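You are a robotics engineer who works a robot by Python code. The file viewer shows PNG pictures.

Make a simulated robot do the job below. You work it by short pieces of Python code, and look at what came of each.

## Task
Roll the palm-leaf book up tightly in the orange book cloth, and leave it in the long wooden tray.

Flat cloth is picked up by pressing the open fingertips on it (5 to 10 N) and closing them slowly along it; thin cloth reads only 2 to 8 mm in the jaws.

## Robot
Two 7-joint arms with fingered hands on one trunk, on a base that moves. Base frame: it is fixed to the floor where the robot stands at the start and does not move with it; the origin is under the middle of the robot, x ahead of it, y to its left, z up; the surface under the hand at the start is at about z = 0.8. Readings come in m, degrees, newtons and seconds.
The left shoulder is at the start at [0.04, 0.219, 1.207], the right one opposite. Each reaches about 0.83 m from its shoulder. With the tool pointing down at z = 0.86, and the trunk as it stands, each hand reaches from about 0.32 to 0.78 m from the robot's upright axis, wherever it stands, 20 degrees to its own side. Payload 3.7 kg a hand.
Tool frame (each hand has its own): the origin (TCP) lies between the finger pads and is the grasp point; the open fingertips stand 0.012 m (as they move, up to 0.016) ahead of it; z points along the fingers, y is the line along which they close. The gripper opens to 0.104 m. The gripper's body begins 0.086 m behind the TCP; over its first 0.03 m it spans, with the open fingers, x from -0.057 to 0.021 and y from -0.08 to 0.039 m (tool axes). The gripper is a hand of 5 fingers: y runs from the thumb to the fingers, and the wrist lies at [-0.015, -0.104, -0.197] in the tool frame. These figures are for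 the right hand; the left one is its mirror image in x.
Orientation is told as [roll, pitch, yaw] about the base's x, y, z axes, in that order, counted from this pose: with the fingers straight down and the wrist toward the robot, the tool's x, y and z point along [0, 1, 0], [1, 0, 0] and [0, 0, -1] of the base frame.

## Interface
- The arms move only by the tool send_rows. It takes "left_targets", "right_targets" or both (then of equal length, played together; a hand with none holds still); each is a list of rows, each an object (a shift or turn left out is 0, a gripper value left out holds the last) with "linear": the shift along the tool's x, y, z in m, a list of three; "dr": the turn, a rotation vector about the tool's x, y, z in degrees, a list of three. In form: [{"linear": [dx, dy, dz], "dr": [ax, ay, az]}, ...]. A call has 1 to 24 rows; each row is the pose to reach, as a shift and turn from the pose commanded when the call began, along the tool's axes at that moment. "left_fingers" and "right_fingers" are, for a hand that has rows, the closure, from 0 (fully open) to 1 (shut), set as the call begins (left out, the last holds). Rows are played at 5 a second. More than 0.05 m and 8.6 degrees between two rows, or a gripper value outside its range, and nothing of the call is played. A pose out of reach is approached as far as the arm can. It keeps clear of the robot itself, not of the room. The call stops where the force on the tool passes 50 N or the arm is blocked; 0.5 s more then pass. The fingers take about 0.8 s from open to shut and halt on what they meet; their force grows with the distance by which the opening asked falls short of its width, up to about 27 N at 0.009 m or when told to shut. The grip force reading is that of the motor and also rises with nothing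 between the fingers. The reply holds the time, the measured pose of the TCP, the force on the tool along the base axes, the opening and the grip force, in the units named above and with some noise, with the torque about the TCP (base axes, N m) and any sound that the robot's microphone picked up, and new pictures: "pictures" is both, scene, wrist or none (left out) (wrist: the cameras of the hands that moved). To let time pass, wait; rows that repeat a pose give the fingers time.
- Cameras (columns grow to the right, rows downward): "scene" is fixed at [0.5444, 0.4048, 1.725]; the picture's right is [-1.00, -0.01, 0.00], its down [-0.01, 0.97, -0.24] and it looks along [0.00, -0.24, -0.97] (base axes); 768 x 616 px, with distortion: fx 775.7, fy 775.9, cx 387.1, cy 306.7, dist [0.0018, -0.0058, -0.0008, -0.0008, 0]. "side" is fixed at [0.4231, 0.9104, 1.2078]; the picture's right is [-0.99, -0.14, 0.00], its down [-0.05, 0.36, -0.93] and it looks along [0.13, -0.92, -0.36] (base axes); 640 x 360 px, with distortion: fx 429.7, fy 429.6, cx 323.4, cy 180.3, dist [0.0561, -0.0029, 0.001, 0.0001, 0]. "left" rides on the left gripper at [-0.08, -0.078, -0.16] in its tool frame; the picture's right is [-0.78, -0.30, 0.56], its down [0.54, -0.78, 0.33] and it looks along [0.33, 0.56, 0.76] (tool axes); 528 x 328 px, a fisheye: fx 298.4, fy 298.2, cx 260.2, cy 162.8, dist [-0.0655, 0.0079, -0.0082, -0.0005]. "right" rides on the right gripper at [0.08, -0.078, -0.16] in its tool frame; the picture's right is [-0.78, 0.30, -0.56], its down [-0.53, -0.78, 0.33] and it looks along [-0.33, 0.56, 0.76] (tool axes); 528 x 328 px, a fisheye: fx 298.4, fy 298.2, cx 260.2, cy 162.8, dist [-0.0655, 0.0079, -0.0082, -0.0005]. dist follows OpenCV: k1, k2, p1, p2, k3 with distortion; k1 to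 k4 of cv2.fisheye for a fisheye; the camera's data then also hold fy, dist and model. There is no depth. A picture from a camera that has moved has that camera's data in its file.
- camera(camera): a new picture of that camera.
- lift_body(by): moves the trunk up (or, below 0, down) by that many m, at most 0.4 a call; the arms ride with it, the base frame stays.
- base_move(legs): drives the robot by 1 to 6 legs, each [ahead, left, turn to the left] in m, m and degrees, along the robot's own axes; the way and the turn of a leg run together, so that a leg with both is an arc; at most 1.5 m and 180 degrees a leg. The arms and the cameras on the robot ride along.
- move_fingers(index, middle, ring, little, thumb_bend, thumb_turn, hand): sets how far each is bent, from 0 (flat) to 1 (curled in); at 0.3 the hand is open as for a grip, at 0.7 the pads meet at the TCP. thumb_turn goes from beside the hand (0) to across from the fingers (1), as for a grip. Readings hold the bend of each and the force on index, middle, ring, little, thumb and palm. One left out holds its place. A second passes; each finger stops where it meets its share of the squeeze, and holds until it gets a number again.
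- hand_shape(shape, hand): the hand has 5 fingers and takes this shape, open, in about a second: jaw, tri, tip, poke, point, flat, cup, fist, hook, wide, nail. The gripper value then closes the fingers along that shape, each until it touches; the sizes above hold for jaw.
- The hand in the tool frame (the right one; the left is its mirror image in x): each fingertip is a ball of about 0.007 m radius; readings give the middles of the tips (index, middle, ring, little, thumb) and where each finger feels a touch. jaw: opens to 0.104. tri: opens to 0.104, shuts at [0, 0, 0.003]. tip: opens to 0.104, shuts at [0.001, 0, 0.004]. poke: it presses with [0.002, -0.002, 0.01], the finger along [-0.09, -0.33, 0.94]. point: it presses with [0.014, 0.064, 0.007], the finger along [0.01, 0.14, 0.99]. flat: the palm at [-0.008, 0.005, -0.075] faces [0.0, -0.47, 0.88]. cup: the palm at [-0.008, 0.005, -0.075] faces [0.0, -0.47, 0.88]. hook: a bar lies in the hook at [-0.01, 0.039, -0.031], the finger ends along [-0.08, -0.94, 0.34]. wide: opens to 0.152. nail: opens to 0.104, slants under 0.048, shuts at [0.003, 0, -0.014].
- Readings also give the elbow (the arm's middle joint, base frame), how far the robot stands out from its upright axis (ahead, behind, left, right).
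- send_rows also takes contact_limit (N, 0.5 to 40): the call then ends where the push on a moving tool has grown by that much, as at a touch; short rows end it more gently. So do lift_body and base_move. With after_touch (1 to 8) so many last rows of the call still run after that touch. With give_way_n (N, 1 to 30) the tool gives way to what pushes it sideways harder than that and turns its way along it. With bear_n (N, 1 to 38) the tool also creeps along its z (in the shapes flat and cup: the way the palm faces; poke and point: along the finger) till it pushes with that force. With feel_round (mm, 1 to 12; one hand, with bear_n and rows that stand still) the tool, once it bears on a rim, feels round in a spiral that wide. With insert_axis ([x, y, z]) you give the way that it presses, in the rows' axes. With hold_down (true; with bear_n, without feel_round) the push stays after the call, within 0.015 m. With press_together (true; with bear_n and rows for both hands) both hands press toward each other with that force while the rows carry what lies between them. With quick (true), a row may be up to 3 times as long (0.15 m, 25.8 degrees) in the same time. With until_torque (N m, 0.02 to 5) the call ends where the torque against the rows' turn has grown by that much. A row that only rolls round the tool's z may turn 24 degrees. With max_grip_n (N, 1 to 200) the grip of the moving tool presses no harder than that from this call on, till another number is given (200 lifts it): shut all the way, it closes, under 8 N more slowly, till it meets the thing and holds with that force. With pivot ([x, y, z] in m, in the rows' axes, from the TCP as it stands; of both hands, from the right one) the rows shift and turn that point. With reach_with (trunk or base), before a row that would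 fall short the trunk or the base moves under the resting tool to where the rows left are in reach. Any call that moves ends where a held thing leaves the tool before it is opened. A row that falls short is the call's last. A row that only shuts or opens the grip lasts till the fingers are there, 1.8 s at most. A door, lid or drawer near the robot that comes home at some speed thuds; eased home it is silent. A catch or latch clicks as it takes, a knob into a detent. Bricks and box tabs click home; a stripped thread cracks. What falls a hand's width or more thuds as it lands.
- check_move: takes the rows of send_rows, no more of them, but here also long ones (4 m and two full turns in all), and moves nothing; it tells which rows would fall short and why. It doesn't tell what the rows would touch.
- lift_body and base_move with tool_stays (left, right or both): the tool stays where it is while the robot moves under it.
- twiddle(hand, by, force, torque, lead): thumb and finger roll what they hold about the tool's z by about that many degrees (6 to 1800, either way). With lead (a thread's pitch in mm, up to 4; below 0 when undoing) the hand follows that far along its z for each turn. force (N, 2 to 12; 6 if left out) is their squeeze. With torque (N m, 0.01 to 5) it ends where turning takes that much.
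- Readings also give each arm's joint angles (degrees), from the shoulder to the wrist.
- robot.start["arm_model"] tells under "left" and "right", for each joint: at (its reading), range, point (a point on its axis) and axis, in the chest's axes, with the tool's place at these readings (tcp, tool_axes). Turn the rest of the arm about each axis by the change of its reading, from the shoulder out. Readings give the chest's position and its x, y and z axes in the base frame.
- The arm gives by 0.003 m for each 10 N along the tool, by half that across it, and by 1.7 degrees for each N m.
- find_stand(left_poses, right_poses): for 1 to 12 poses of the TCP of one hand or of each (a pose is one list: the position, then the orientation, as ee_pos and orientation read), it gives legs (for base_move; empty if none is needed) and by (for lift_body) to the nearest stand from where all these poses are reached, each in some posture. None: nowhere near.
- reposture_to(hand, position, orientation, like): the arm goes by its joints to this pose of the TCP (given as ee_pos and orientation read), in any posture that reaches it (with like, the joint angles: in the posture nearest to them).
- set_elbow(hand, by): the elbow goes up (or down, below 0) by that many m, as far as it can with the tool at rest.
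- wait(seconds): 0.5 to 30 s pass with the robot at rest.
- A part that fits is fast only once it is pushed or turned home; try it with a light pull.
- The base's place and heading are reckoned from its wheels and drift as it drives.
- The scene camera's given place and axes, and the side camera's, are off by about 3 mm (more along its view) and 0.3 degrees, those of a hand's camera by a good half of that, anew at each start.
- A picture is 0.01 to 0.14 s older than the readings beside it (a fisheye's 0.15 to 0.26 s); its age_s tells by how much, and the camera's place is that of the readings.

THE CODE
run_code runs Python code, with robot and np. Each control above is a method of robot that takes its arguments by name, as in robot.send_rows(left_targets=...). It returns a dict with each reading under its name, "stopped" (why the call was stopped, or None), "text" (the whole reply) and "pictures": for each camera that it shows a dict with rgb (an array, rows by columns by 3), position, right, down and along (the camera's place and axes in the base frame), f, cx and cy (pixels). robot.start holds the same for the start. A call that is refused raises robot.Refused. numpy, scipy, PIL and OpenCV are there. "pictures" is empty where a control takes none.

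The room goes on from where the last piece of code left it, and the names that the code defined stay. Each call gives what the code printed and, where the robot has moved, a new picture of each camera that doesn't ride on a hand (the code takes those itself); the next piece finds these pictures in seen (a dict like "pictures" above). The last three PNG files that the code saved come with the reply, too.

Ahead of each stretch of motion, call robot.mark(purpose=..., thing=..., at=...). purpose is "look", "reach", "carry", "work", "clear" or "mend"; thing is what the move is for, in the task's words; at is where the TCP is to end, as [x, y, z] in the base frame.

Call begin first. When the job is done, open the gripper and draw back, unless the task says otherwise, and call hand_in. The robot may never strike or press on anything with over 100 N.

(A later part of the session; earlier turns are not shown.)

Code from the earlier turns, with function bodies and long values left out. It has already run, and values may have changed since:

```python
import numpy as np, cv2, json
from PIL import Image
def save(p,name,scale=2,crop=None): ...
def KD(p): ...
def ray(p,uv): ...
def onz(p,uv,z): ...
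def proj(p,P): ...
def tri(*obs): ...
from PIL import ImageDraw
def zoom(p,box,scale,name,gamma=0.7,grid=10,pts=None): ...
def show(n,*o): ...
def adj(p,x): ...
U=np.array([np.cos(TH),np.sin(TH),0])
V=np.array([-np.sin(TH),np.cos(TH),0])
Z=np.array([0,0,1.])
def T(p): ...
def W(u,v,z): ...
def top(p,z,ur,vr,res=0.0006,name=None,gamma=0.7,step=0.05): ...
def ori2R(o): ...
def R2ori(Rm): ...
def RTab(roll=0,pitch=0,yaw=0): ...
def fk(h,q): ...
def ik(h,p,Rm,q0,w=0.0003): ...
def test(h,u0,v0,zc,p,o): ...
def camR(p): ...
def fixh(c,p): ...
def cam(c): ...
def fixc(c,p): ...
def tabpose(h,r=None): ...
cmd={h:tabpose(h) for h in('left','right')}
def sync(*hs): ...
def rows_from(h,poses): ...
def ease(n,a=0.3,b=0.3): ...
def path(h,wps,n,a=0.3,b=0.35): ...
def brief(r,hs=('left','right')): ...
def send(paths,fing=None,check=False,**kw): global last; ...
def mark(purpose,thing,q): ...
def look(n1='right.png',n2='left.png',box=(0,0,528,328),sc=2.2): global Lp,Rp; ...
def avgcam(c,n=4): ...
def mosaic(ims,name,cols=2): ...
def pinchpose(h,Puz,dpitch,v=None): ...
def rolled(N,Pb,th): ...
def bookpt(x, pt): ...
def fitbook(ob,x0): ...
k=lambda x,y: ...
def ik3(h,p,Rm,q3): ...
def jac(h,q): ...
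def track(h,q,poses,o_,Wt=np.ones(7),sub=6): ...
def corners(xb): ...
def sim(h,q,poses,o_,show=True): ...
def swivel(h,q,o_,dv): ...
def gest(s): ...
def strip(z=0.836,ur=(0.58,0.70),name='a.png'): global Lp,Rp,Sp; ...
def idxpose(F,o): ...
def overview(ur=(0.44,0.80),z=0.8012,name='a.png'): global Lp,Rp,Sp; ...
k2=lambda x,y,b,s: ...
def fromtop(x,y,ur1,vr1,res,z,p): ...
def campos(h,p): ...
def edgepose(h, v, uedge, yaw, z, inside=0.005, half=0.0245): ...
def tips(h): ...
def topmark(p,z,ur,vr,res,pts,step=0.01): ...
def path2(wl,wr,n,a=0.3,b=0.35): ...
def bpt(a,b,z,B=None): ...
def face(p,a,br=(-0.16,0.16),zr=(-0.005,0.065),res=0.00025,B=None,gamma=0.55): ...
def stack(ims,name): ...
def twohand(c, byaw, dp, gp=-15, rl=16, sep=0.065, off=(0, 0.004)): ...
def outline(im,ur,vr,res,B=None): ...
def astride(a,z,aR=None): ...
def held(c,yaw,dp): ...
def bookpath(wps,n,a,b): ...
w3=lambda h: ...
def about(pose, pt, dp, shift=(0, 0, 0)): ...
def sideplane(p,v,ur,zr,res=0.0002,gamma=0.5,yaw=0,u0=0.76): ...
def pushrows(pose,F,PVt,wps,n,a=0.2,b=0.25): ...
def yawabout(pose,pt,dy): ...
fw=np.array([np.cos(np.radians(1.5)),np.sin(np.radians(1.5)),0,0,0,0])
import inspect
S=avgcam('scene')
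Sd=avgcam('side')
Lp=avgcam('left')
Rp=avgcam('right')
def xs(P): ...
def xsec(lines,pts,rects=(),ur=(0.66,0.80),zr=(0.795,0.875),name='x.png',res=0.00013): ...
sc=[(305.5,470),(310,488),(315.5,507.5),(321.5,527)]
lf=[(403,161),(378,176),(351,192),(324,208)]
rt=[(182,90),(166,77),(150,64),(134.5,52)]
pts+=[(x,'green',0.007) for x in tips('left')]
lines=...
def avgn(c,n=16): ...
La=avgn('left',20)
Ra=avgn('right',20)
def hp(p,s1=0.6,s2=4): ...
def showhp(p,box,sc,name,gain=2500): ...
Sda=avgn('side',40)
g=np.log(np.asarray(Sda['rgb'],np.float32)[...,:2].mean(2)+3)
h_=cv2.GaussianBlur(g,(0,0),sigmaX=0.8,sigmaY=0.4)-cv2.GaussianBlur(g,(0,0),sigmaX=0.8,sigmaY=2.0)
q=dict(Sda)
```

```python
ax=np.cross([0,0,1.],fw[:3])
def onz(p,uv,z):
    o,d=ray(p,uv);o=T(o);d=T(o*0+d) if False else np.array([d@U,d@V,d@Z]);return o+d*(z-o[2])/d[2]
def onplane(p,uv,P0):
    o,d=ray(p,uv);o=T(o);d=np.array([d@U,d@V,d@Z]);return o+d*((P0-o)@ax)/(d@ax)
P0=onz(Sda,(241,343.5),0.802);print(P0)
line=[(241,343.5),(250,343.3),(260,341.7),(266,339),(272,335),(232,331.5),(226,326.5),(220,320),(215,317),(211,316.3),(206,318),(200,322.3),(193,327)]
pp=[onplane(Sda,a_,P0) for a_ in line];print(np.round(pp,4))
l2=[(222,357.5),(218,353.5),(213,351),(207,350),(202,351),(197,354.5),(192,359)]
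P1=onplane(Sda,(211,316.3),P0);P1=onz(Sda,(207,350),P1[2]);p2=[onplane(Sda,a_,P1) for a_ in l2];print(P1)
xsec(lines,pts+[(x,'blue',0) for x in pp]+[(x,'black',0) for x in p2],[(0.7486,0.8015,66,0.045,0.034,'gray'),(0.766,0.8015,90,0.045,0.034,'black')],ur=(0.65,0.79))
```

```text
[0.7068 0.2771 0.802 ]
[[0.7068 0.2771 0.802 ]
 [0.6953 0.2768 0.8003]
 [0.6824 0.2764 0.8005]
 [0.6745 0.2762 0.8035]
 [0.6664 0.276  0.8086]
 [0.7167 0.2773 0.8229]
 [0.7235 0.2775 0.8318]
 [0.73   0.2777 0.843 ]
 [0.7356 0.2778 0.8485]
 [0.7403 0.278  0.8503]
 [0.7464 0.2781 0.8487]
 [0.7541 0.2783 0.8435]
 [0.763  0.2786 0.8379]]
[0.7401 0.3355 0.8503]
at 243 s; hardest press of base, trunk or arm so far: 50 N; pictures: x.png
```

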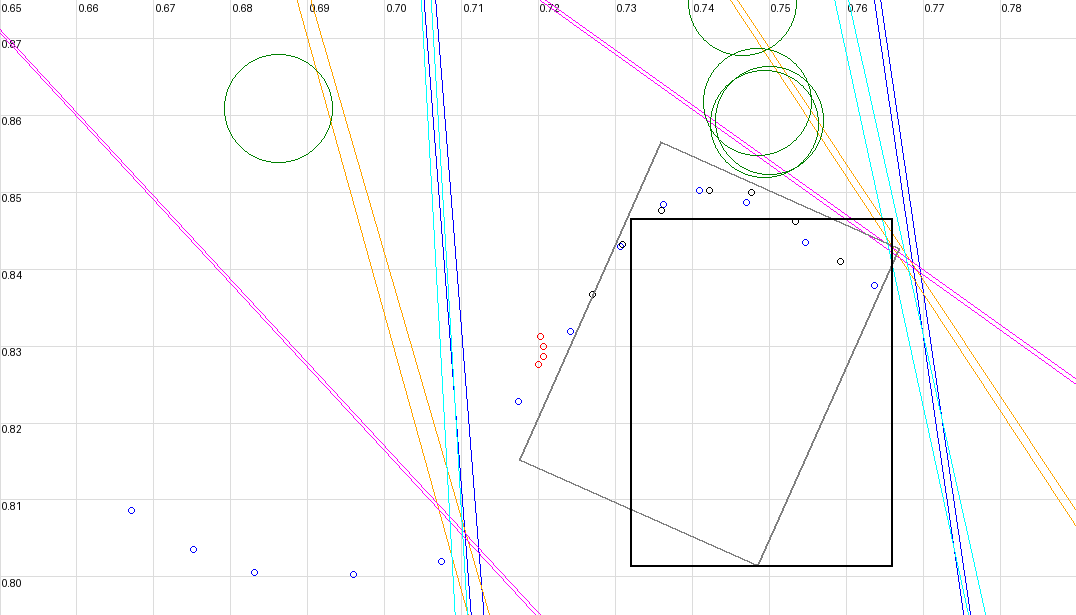

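```python
P0s=robot.start['pictures'];print(P0s.keys())
Image.fromarray(np.asarray(P0s['scene']['rgb'])).save('a.png')
Image.fromarray(np.asarray(P0s['side']['rgb'])).resize((1280,720)).save('c.png')
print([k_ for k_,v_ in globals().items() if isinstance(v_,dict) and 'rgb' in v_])
```

```text
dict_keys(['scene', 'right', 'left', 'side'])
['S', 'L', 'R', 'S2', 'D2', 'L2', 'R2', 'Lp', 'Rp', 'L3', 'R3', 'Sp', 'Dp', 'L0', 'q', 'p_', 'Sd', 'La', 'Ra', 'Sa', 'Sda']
at 243 s; hardest press of base, trunk or arm so far: 50 N; pictures: a.png, c.png
```

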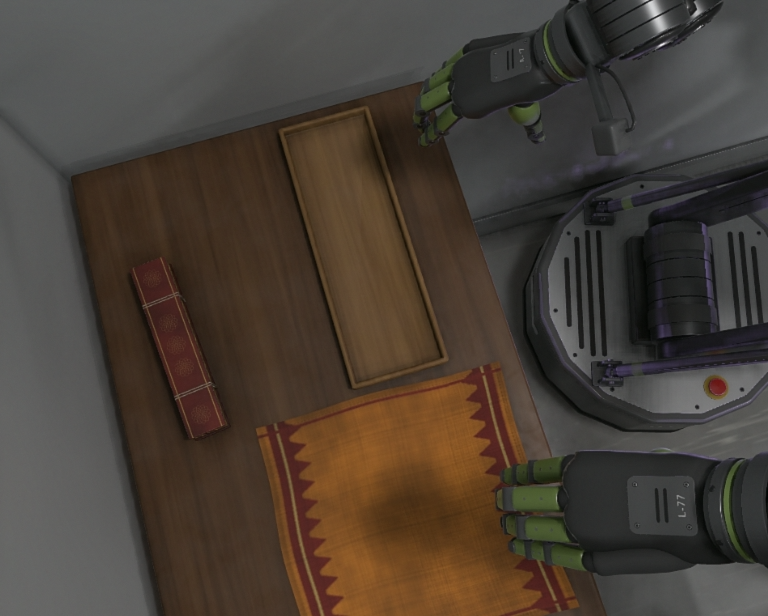

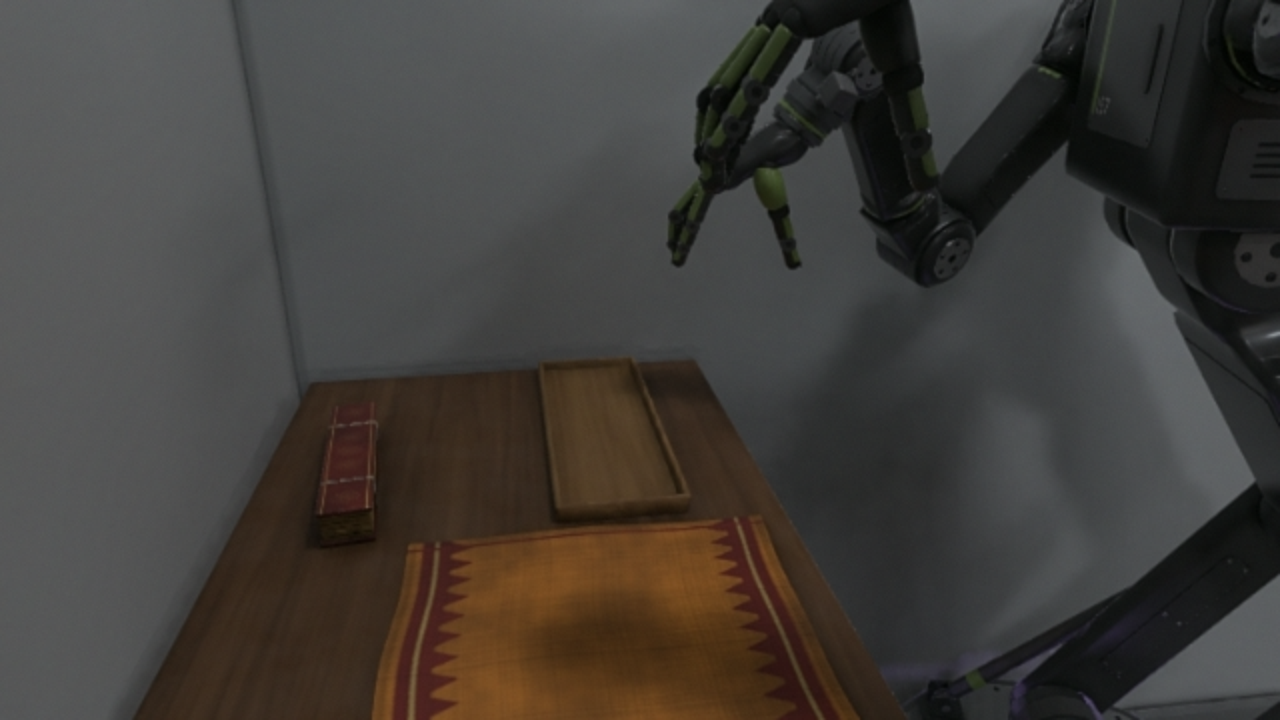

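```python
def Rtab(pose):
    # tool axes in the table frame (columns)
    return ori2R(pose[3:])
p0=cmd['left'].copy();t=tips('left');F=t[:2].mean(0)
print(Rtab(p0).round(3), Rtab(tabpose('left')).T@(F-tabpose('left')[:3]), (Rtab(tabpose('left')).T@(t-tabpose('left')[:3]).T).T.round(4))
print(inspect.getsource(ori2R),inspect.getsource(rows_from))
```

```text
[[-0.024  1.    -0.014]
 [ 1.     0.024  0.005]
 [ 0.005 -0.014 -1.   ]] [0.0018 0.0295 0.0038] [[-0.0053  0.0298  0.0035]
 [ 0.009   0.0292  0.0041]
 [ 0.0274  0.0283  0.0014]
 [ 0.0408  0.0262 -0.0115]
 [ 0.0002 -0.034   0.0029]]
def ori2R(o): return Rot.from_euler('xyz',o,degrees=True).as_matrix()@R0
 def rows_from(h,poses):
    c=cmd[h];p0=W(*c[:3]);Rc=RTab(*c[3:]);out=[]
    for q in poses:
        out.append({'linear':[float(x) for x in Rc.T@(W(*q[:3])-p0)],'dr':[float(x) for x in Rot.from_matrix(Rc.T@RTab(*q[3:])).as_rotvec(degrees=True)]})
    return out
at 243 s; hardest press of base, trunk or arm so far: 50 N; pictures: none, as the robot has not moved
```

```python
def Fpose(u,z,pitch,Ft,v=0.2565,yaw=1.5,roll=0.3):
    o=np.array([roll,pitch,yaw]);return np.r_[np.array([u,v,z])-ori2R(o)@np.array(Ft),o]
Ft=(0.002,0.041,0.004)
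def arcF(pu,e1,e2,th): 
    c,s=np.cos(np.radians(th)),np.sin(np.radians(th));return pu+e1*c-e2*s,0.8015+e1*s+e2*c
wp=[Fpose(0.7745,0.851,2,Ft),Fpose(0.778,0.839,3,Ft),Fpose(0.7745,0.8295,3,Ft)]+[Fpose(*arcF(0.7455,0.036,-0.0075,th),3,Ft) for th in (60,70,80,89)]
rows=path('left',wp,15,0.2,0.25);print(np.round(rows,4))
send({'left':rows},check=True)
```

```text
[[0.722  0.2534 0.8643 0.279  0.85   1.4087]
 [0.7248 0.2534 0.8633 0.2849 1.0566 1.4344]
 [0.729  0.2534 0.8611 0.2934 1.4081 1.4715]
 [0.7327 0.2534 0.8578 0.2995 1.8376 1.4976]
 [0.7353 0.2534 0.8535 0.3    2.3583 1.5   ]
 [0.7369 0.2534 0.8487 0.3    2.8422 1.5   ]
 [0.7372 0.2534 0.8437 0.3    3.     1.5   ]
 [0.736  0.2534 0.8388 0.3    3.     1.5   ]
 [0.7327 0.2534 0.8354 0.3    3.     1.5   ]
 [0.7277 0.2534 0.8357 0.3    3.     1.5   ]
 [0.7239 0.2534 0.839  0.3    3.     1.5   ]
 [0.7195 0.2534 0.8414 0.3    3.     1.5   ]
 [0.7157 0.2534 0.8428 0.3    3.     1.5   ]
 [0.7135 0.2534 0.8434 0.3    3.     1.5   ]
 [0.713  0.2534 0.8435 0.3    3.     1.5   ]]
left max step 0.0050881905585403895 0.5206656425110215
every row is in reach
left fingertips at the last pose, as now bent (base frame): [[0.633, 0.46, 0.837], [0.628, 0.475, 0.837], [0.622, 0.491, 0.84], [0.615, 0.504, 0.853], [0.572, 0.445, 0.841]]
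at 243 s; hardest press of base, trunk or arm so far: 50 N; pictures: scene, side
```

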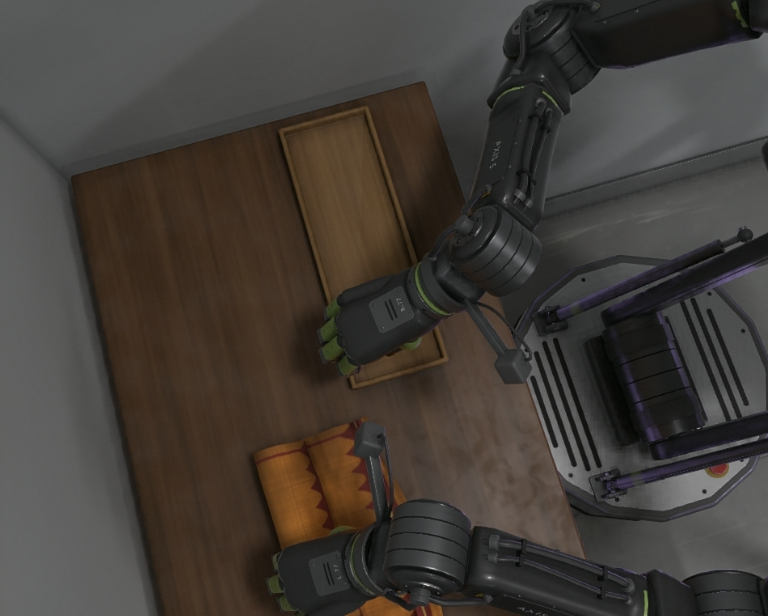

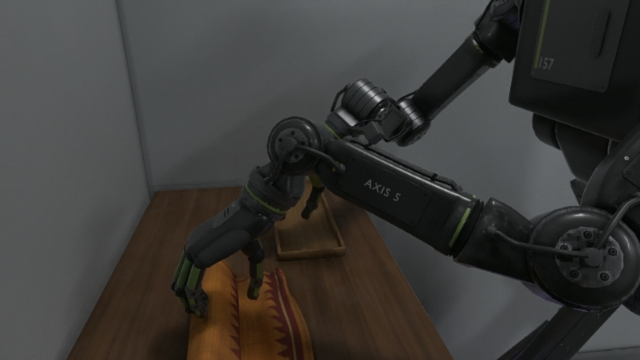

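```python
mark('work','palm-leaf book in the orange cloth: roll it over',rows[-1])
r=send({'left':rows},{'left':0.35})
t=tips('left');F=t[:2].mean(0);print(t,F,ori2R(tabpose('left')[3:]).T@(F-tabpose('left')[:3]))
zoom(cam('side'),(160,240,330,360),7,'c.png',0.5)
look()
```

```text
t 246.6 stopped None
left pose [0.7133 0.2534 0.8425 0.3    2.8    1.5   ] F [0.2 0.2 1.1] w 0.0669 gf 0.0 ff [0.0, 0.0, 0.0, 0.1, 0.0, 0.1] 
   q [40.7, 10.8, -36.1, 77.8, 11.7, -77.7, 34.6] elbow [0.375 0.416 0.982]
["left joints allow a turn about the tool's z of: [90.0, -80.0]", 'hardest press of base, trunk or arm so far: 50 N', 'stops so far: 1']
[[0.7542 0.249  0.8365]
 [0.7545 0.2648 0.8358]
 [0.7529 0.2808 0.8396]
 [0.755  0.2963 0.8544]
 [0.671  0.253  0.8415]] [0.7543 0.2569 0.8361] [0.0024 0.0414 0.0043]
at 247 s; hardest press of base, trunk or arm so far: 50 N; pictures: scene, side, c.png, right.png, left.png
```

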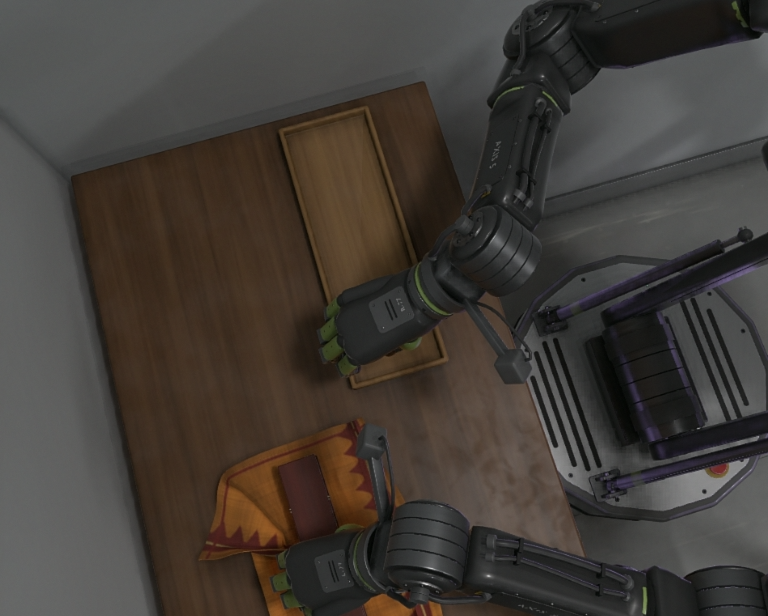

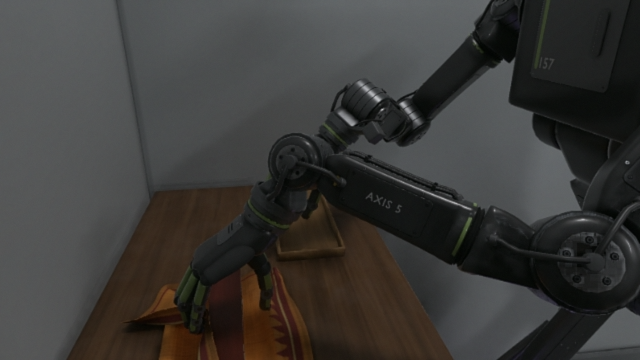

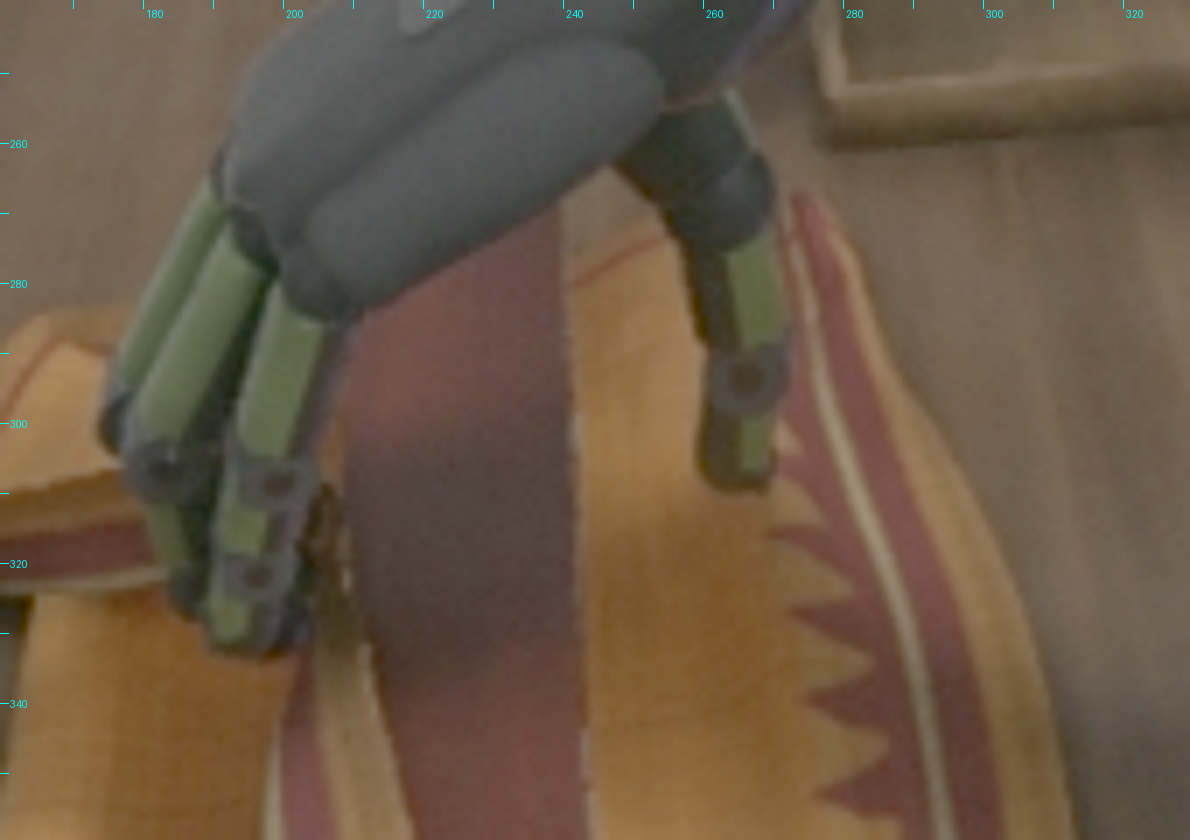

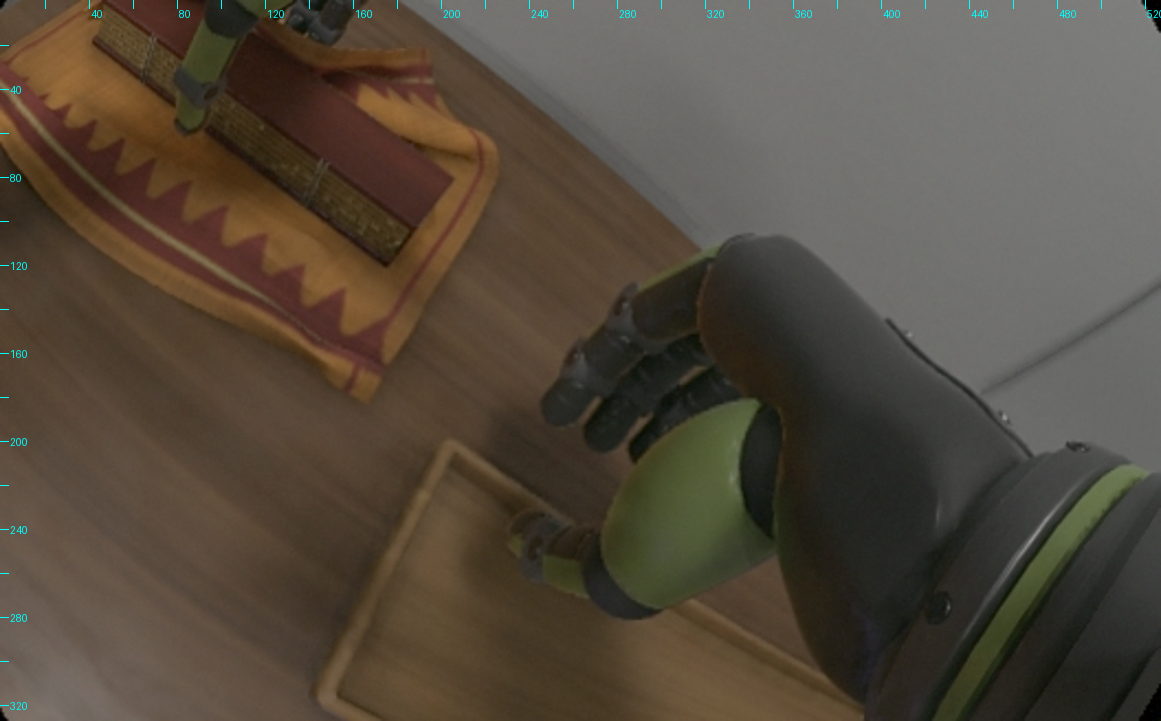

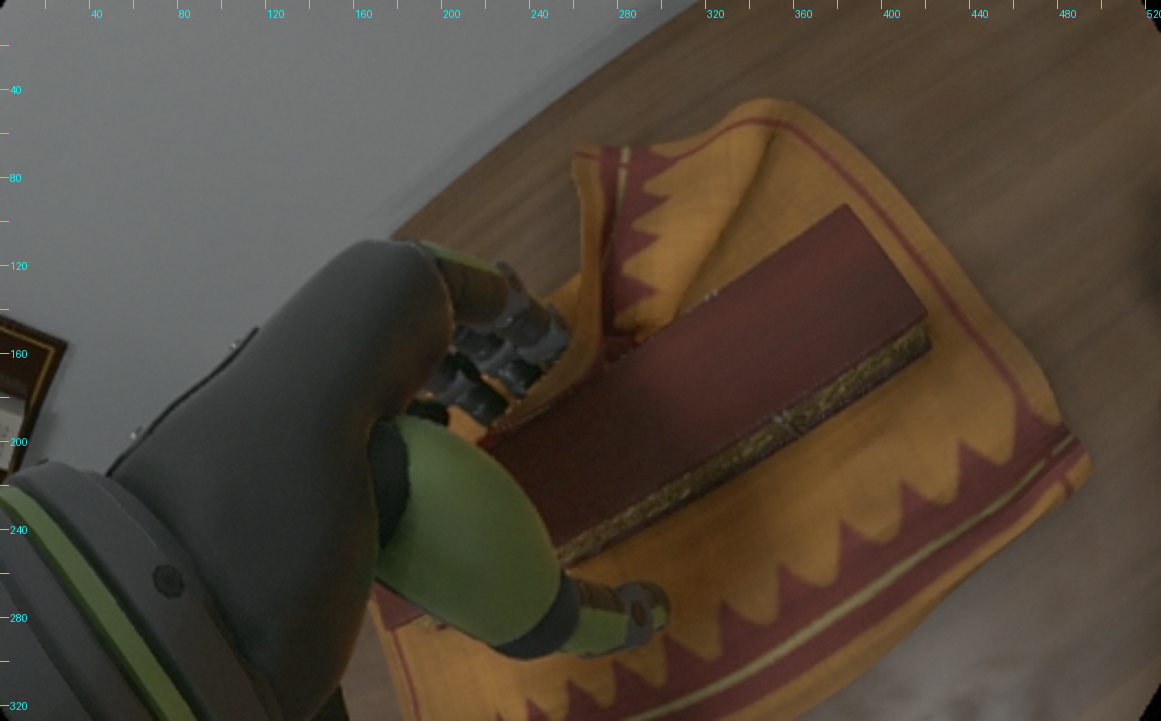

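```python
S=avgcam('scene',8); Sd=avgcam('side',8);Lp=avgcam('left');Rp=avgcam('right')
zoom(S,(180,400,460,616),4.2,'a.png',0.7)
zoom(Sd,(110,220,330,360),5,'c.png',0.5)
for a_,b_,c_ in (((277.5,465),(384,93),(206,81)),((315,454),(421,142),(187,104))):
    X,e=tri((S,a_),(Lp,b_),(Rp,c_));print(np.round(T(X),4),e)
im=top(S,0.834,(0.58,0.90),(0.08,0.42),0.0004,'x.png',step=0.02)
```

```text
[0.7511 0.1464 0.8325] [0.0022, 0.0007, 0.002]
[0.7073 0.1457 0.8324] [0.0012, 0.0008, 0.002]
at 247 s; hardest press of base, trunk or arm so far: 50 N; pictures: a.png, c.png, x.png
```

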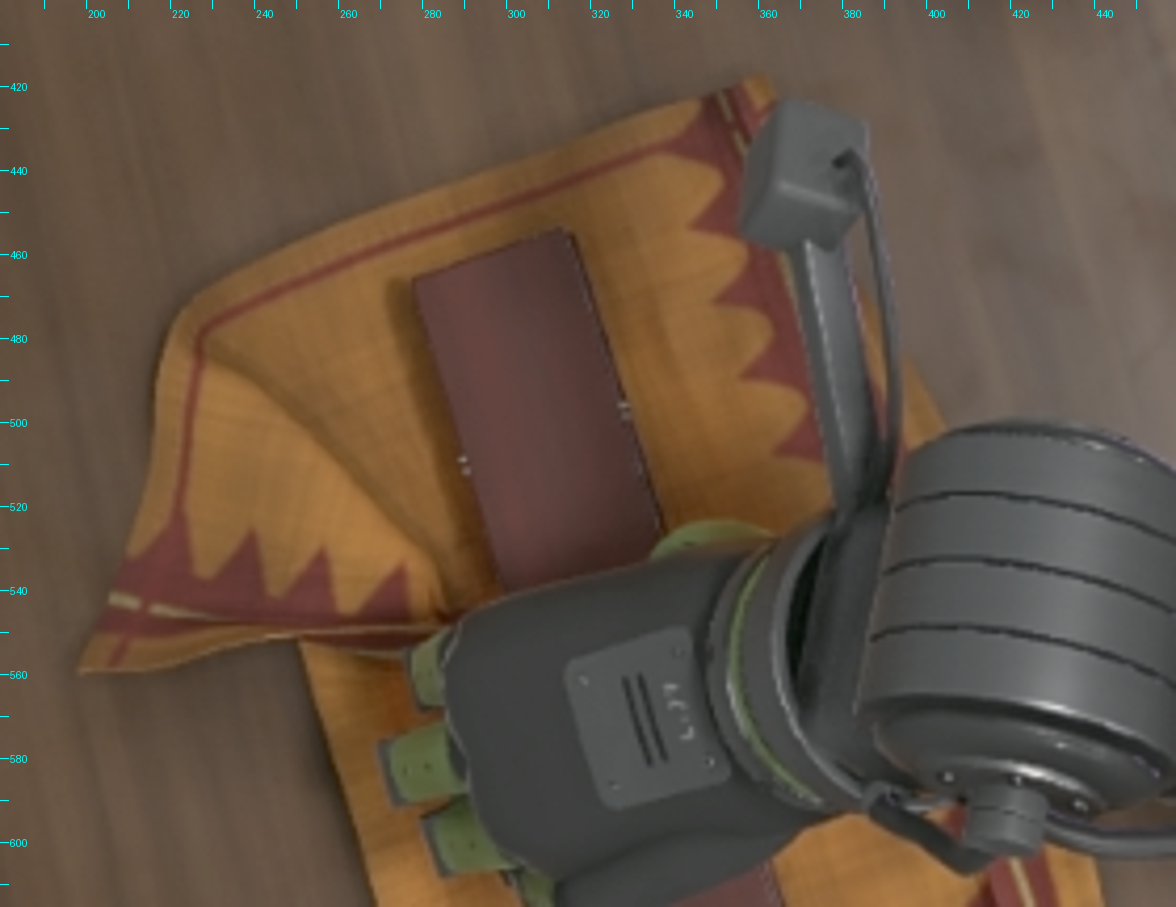

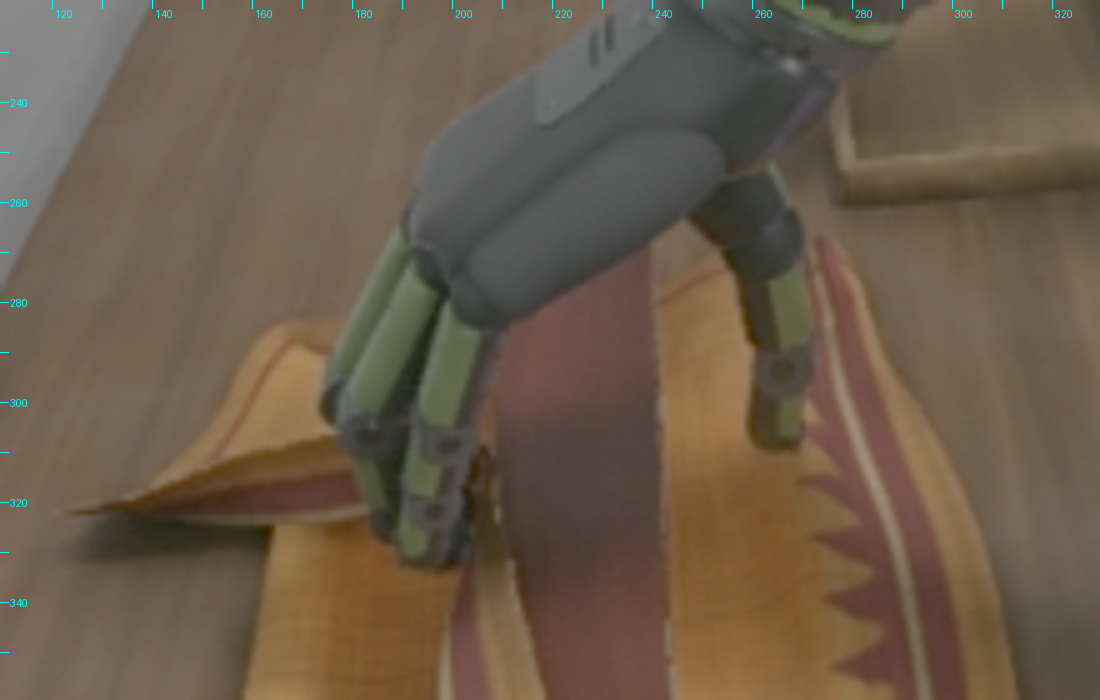

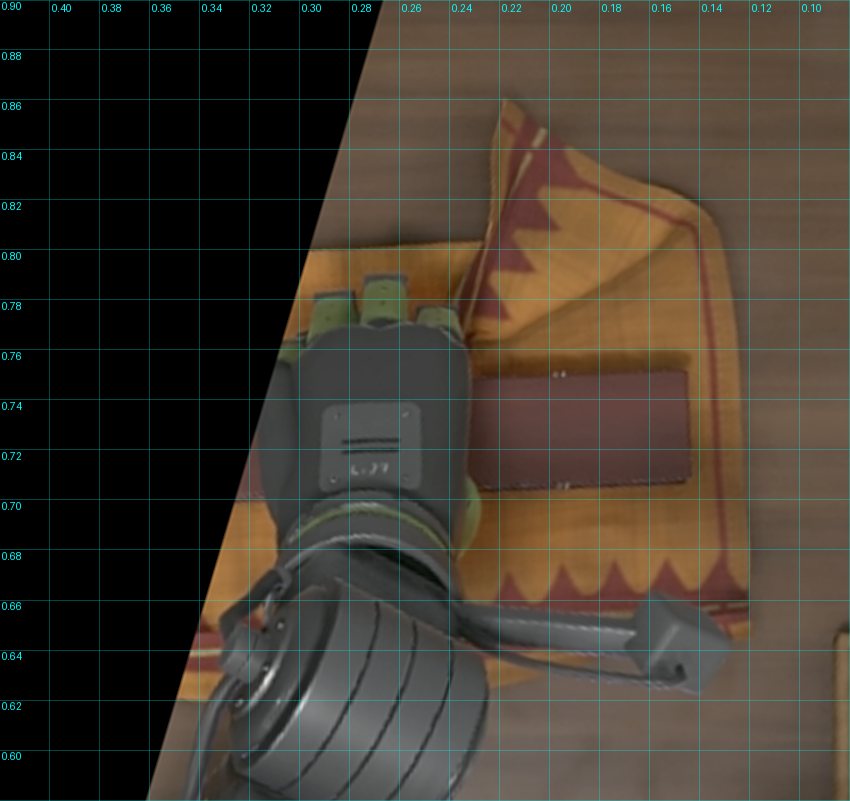

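```python
ims=[]
for n_ in ('S2','Sp','L2','R2','L3','R3','L','R','L0'):
    im=Image.fromarray(np.asarray(globals()[n_]['rgb']).astype(np.uint8));im=im.resize((400,int(400*im.height/im.width)));ImageDraw.Draw(im).text((3,3),n_,fill='yellow');ims.append(im)
M=Image.new('RGB',(1200,960))
for i,im in enumerate(ims): M.paste(im,((i%3)*400,(i//3)*320))
M.save('a.png')
```

```text
at 247 s; hardest press of base, trunk or arm so far: 50 N; pictures: a.png
```

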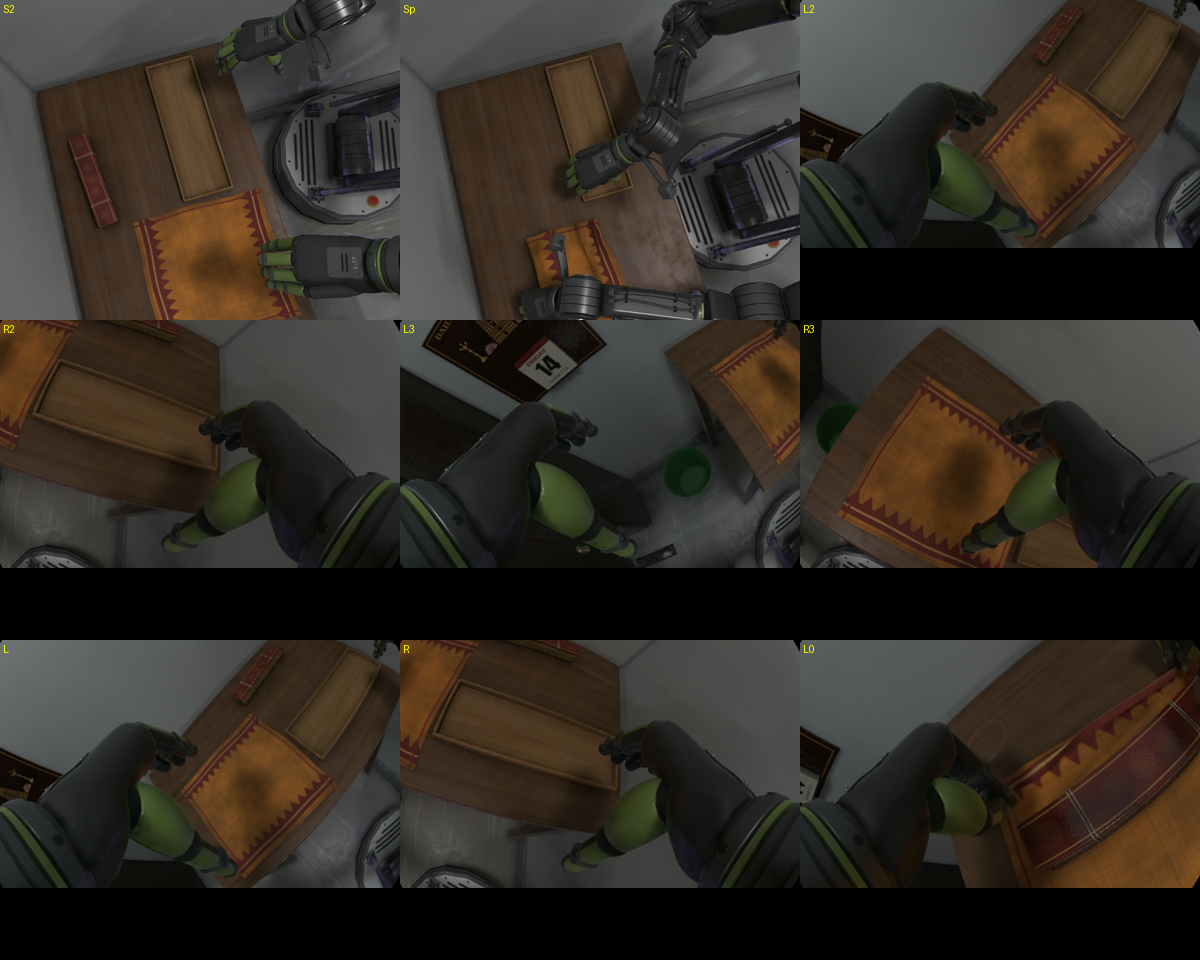

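```python
import types
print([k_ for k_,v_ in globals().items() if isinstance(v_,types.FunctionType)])
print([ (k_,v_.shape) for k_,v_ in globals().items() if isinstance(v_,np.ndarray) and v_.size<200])
zoom(Lp,(200,130,510,328),3.8,'left.png',0.6)
zoom(Rp,(0,0,240,200),4.8,'right.png',0.6)
zoom(Sd,(230,250,330,360),9,'c.png',0.5)
```

```text
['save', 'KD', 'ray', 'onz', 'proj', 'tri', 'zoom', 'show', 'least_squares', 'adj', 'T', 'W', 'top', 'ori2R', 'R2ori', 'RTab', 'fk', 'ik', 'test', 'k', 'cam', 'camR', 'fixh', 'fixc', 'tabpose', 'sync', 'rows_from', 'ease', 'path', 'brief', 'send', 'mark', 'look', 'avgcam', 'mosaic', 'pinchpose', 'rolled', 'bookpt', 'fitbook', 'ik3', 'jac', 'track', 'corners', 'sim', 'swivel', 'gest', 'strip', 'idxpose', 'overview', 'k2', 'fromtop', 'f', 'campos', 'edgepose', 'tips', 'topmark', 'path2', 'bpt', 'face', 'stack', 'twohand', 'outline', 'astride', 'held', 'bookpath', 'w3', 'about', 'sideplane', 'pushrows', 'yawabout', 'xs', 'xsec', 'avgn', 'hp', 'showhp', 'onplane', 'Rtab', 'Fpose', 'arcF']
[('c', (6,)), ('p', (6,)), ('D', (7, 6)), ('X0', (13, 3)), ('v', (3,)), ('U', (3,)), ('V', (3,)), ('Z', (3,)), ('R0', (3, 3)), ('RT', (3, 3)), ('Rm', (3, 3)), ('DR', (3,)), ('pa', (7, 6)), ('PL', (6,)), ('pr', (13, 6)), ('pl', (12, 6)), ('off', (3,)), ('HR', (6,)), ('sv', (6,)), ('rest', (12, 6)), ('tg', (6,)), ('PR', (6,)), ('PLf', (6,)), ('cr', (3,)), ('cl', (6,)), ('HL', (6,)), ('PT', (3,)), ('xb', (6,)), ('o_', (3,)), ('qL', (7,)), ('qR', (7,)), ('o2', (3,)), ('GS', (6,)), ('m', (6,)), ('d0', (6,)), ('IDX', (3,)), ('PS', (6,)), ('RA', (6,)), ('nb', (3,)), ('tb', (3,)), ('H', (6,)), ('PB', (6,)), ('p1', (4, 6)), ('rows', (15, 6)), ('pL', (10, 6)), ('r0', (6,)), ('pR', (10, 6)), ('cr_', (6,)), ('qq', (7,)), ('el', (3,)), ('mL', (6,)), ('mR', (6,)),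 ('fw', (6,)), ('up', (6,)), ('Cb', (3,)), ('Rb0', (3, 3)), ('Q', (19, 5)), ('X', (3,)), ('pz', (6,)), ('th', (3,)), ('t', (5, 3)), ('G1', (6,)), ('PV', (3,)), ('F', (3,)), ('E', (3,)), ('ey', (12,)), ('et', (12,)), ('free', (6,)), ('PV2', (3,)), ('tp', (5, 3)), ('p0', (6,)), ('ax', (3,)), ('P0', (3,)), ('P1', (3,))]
at 247 s; hardest press of base, trunk or arm so far: 50 N; pictures: left.png, right.png, c.png
```

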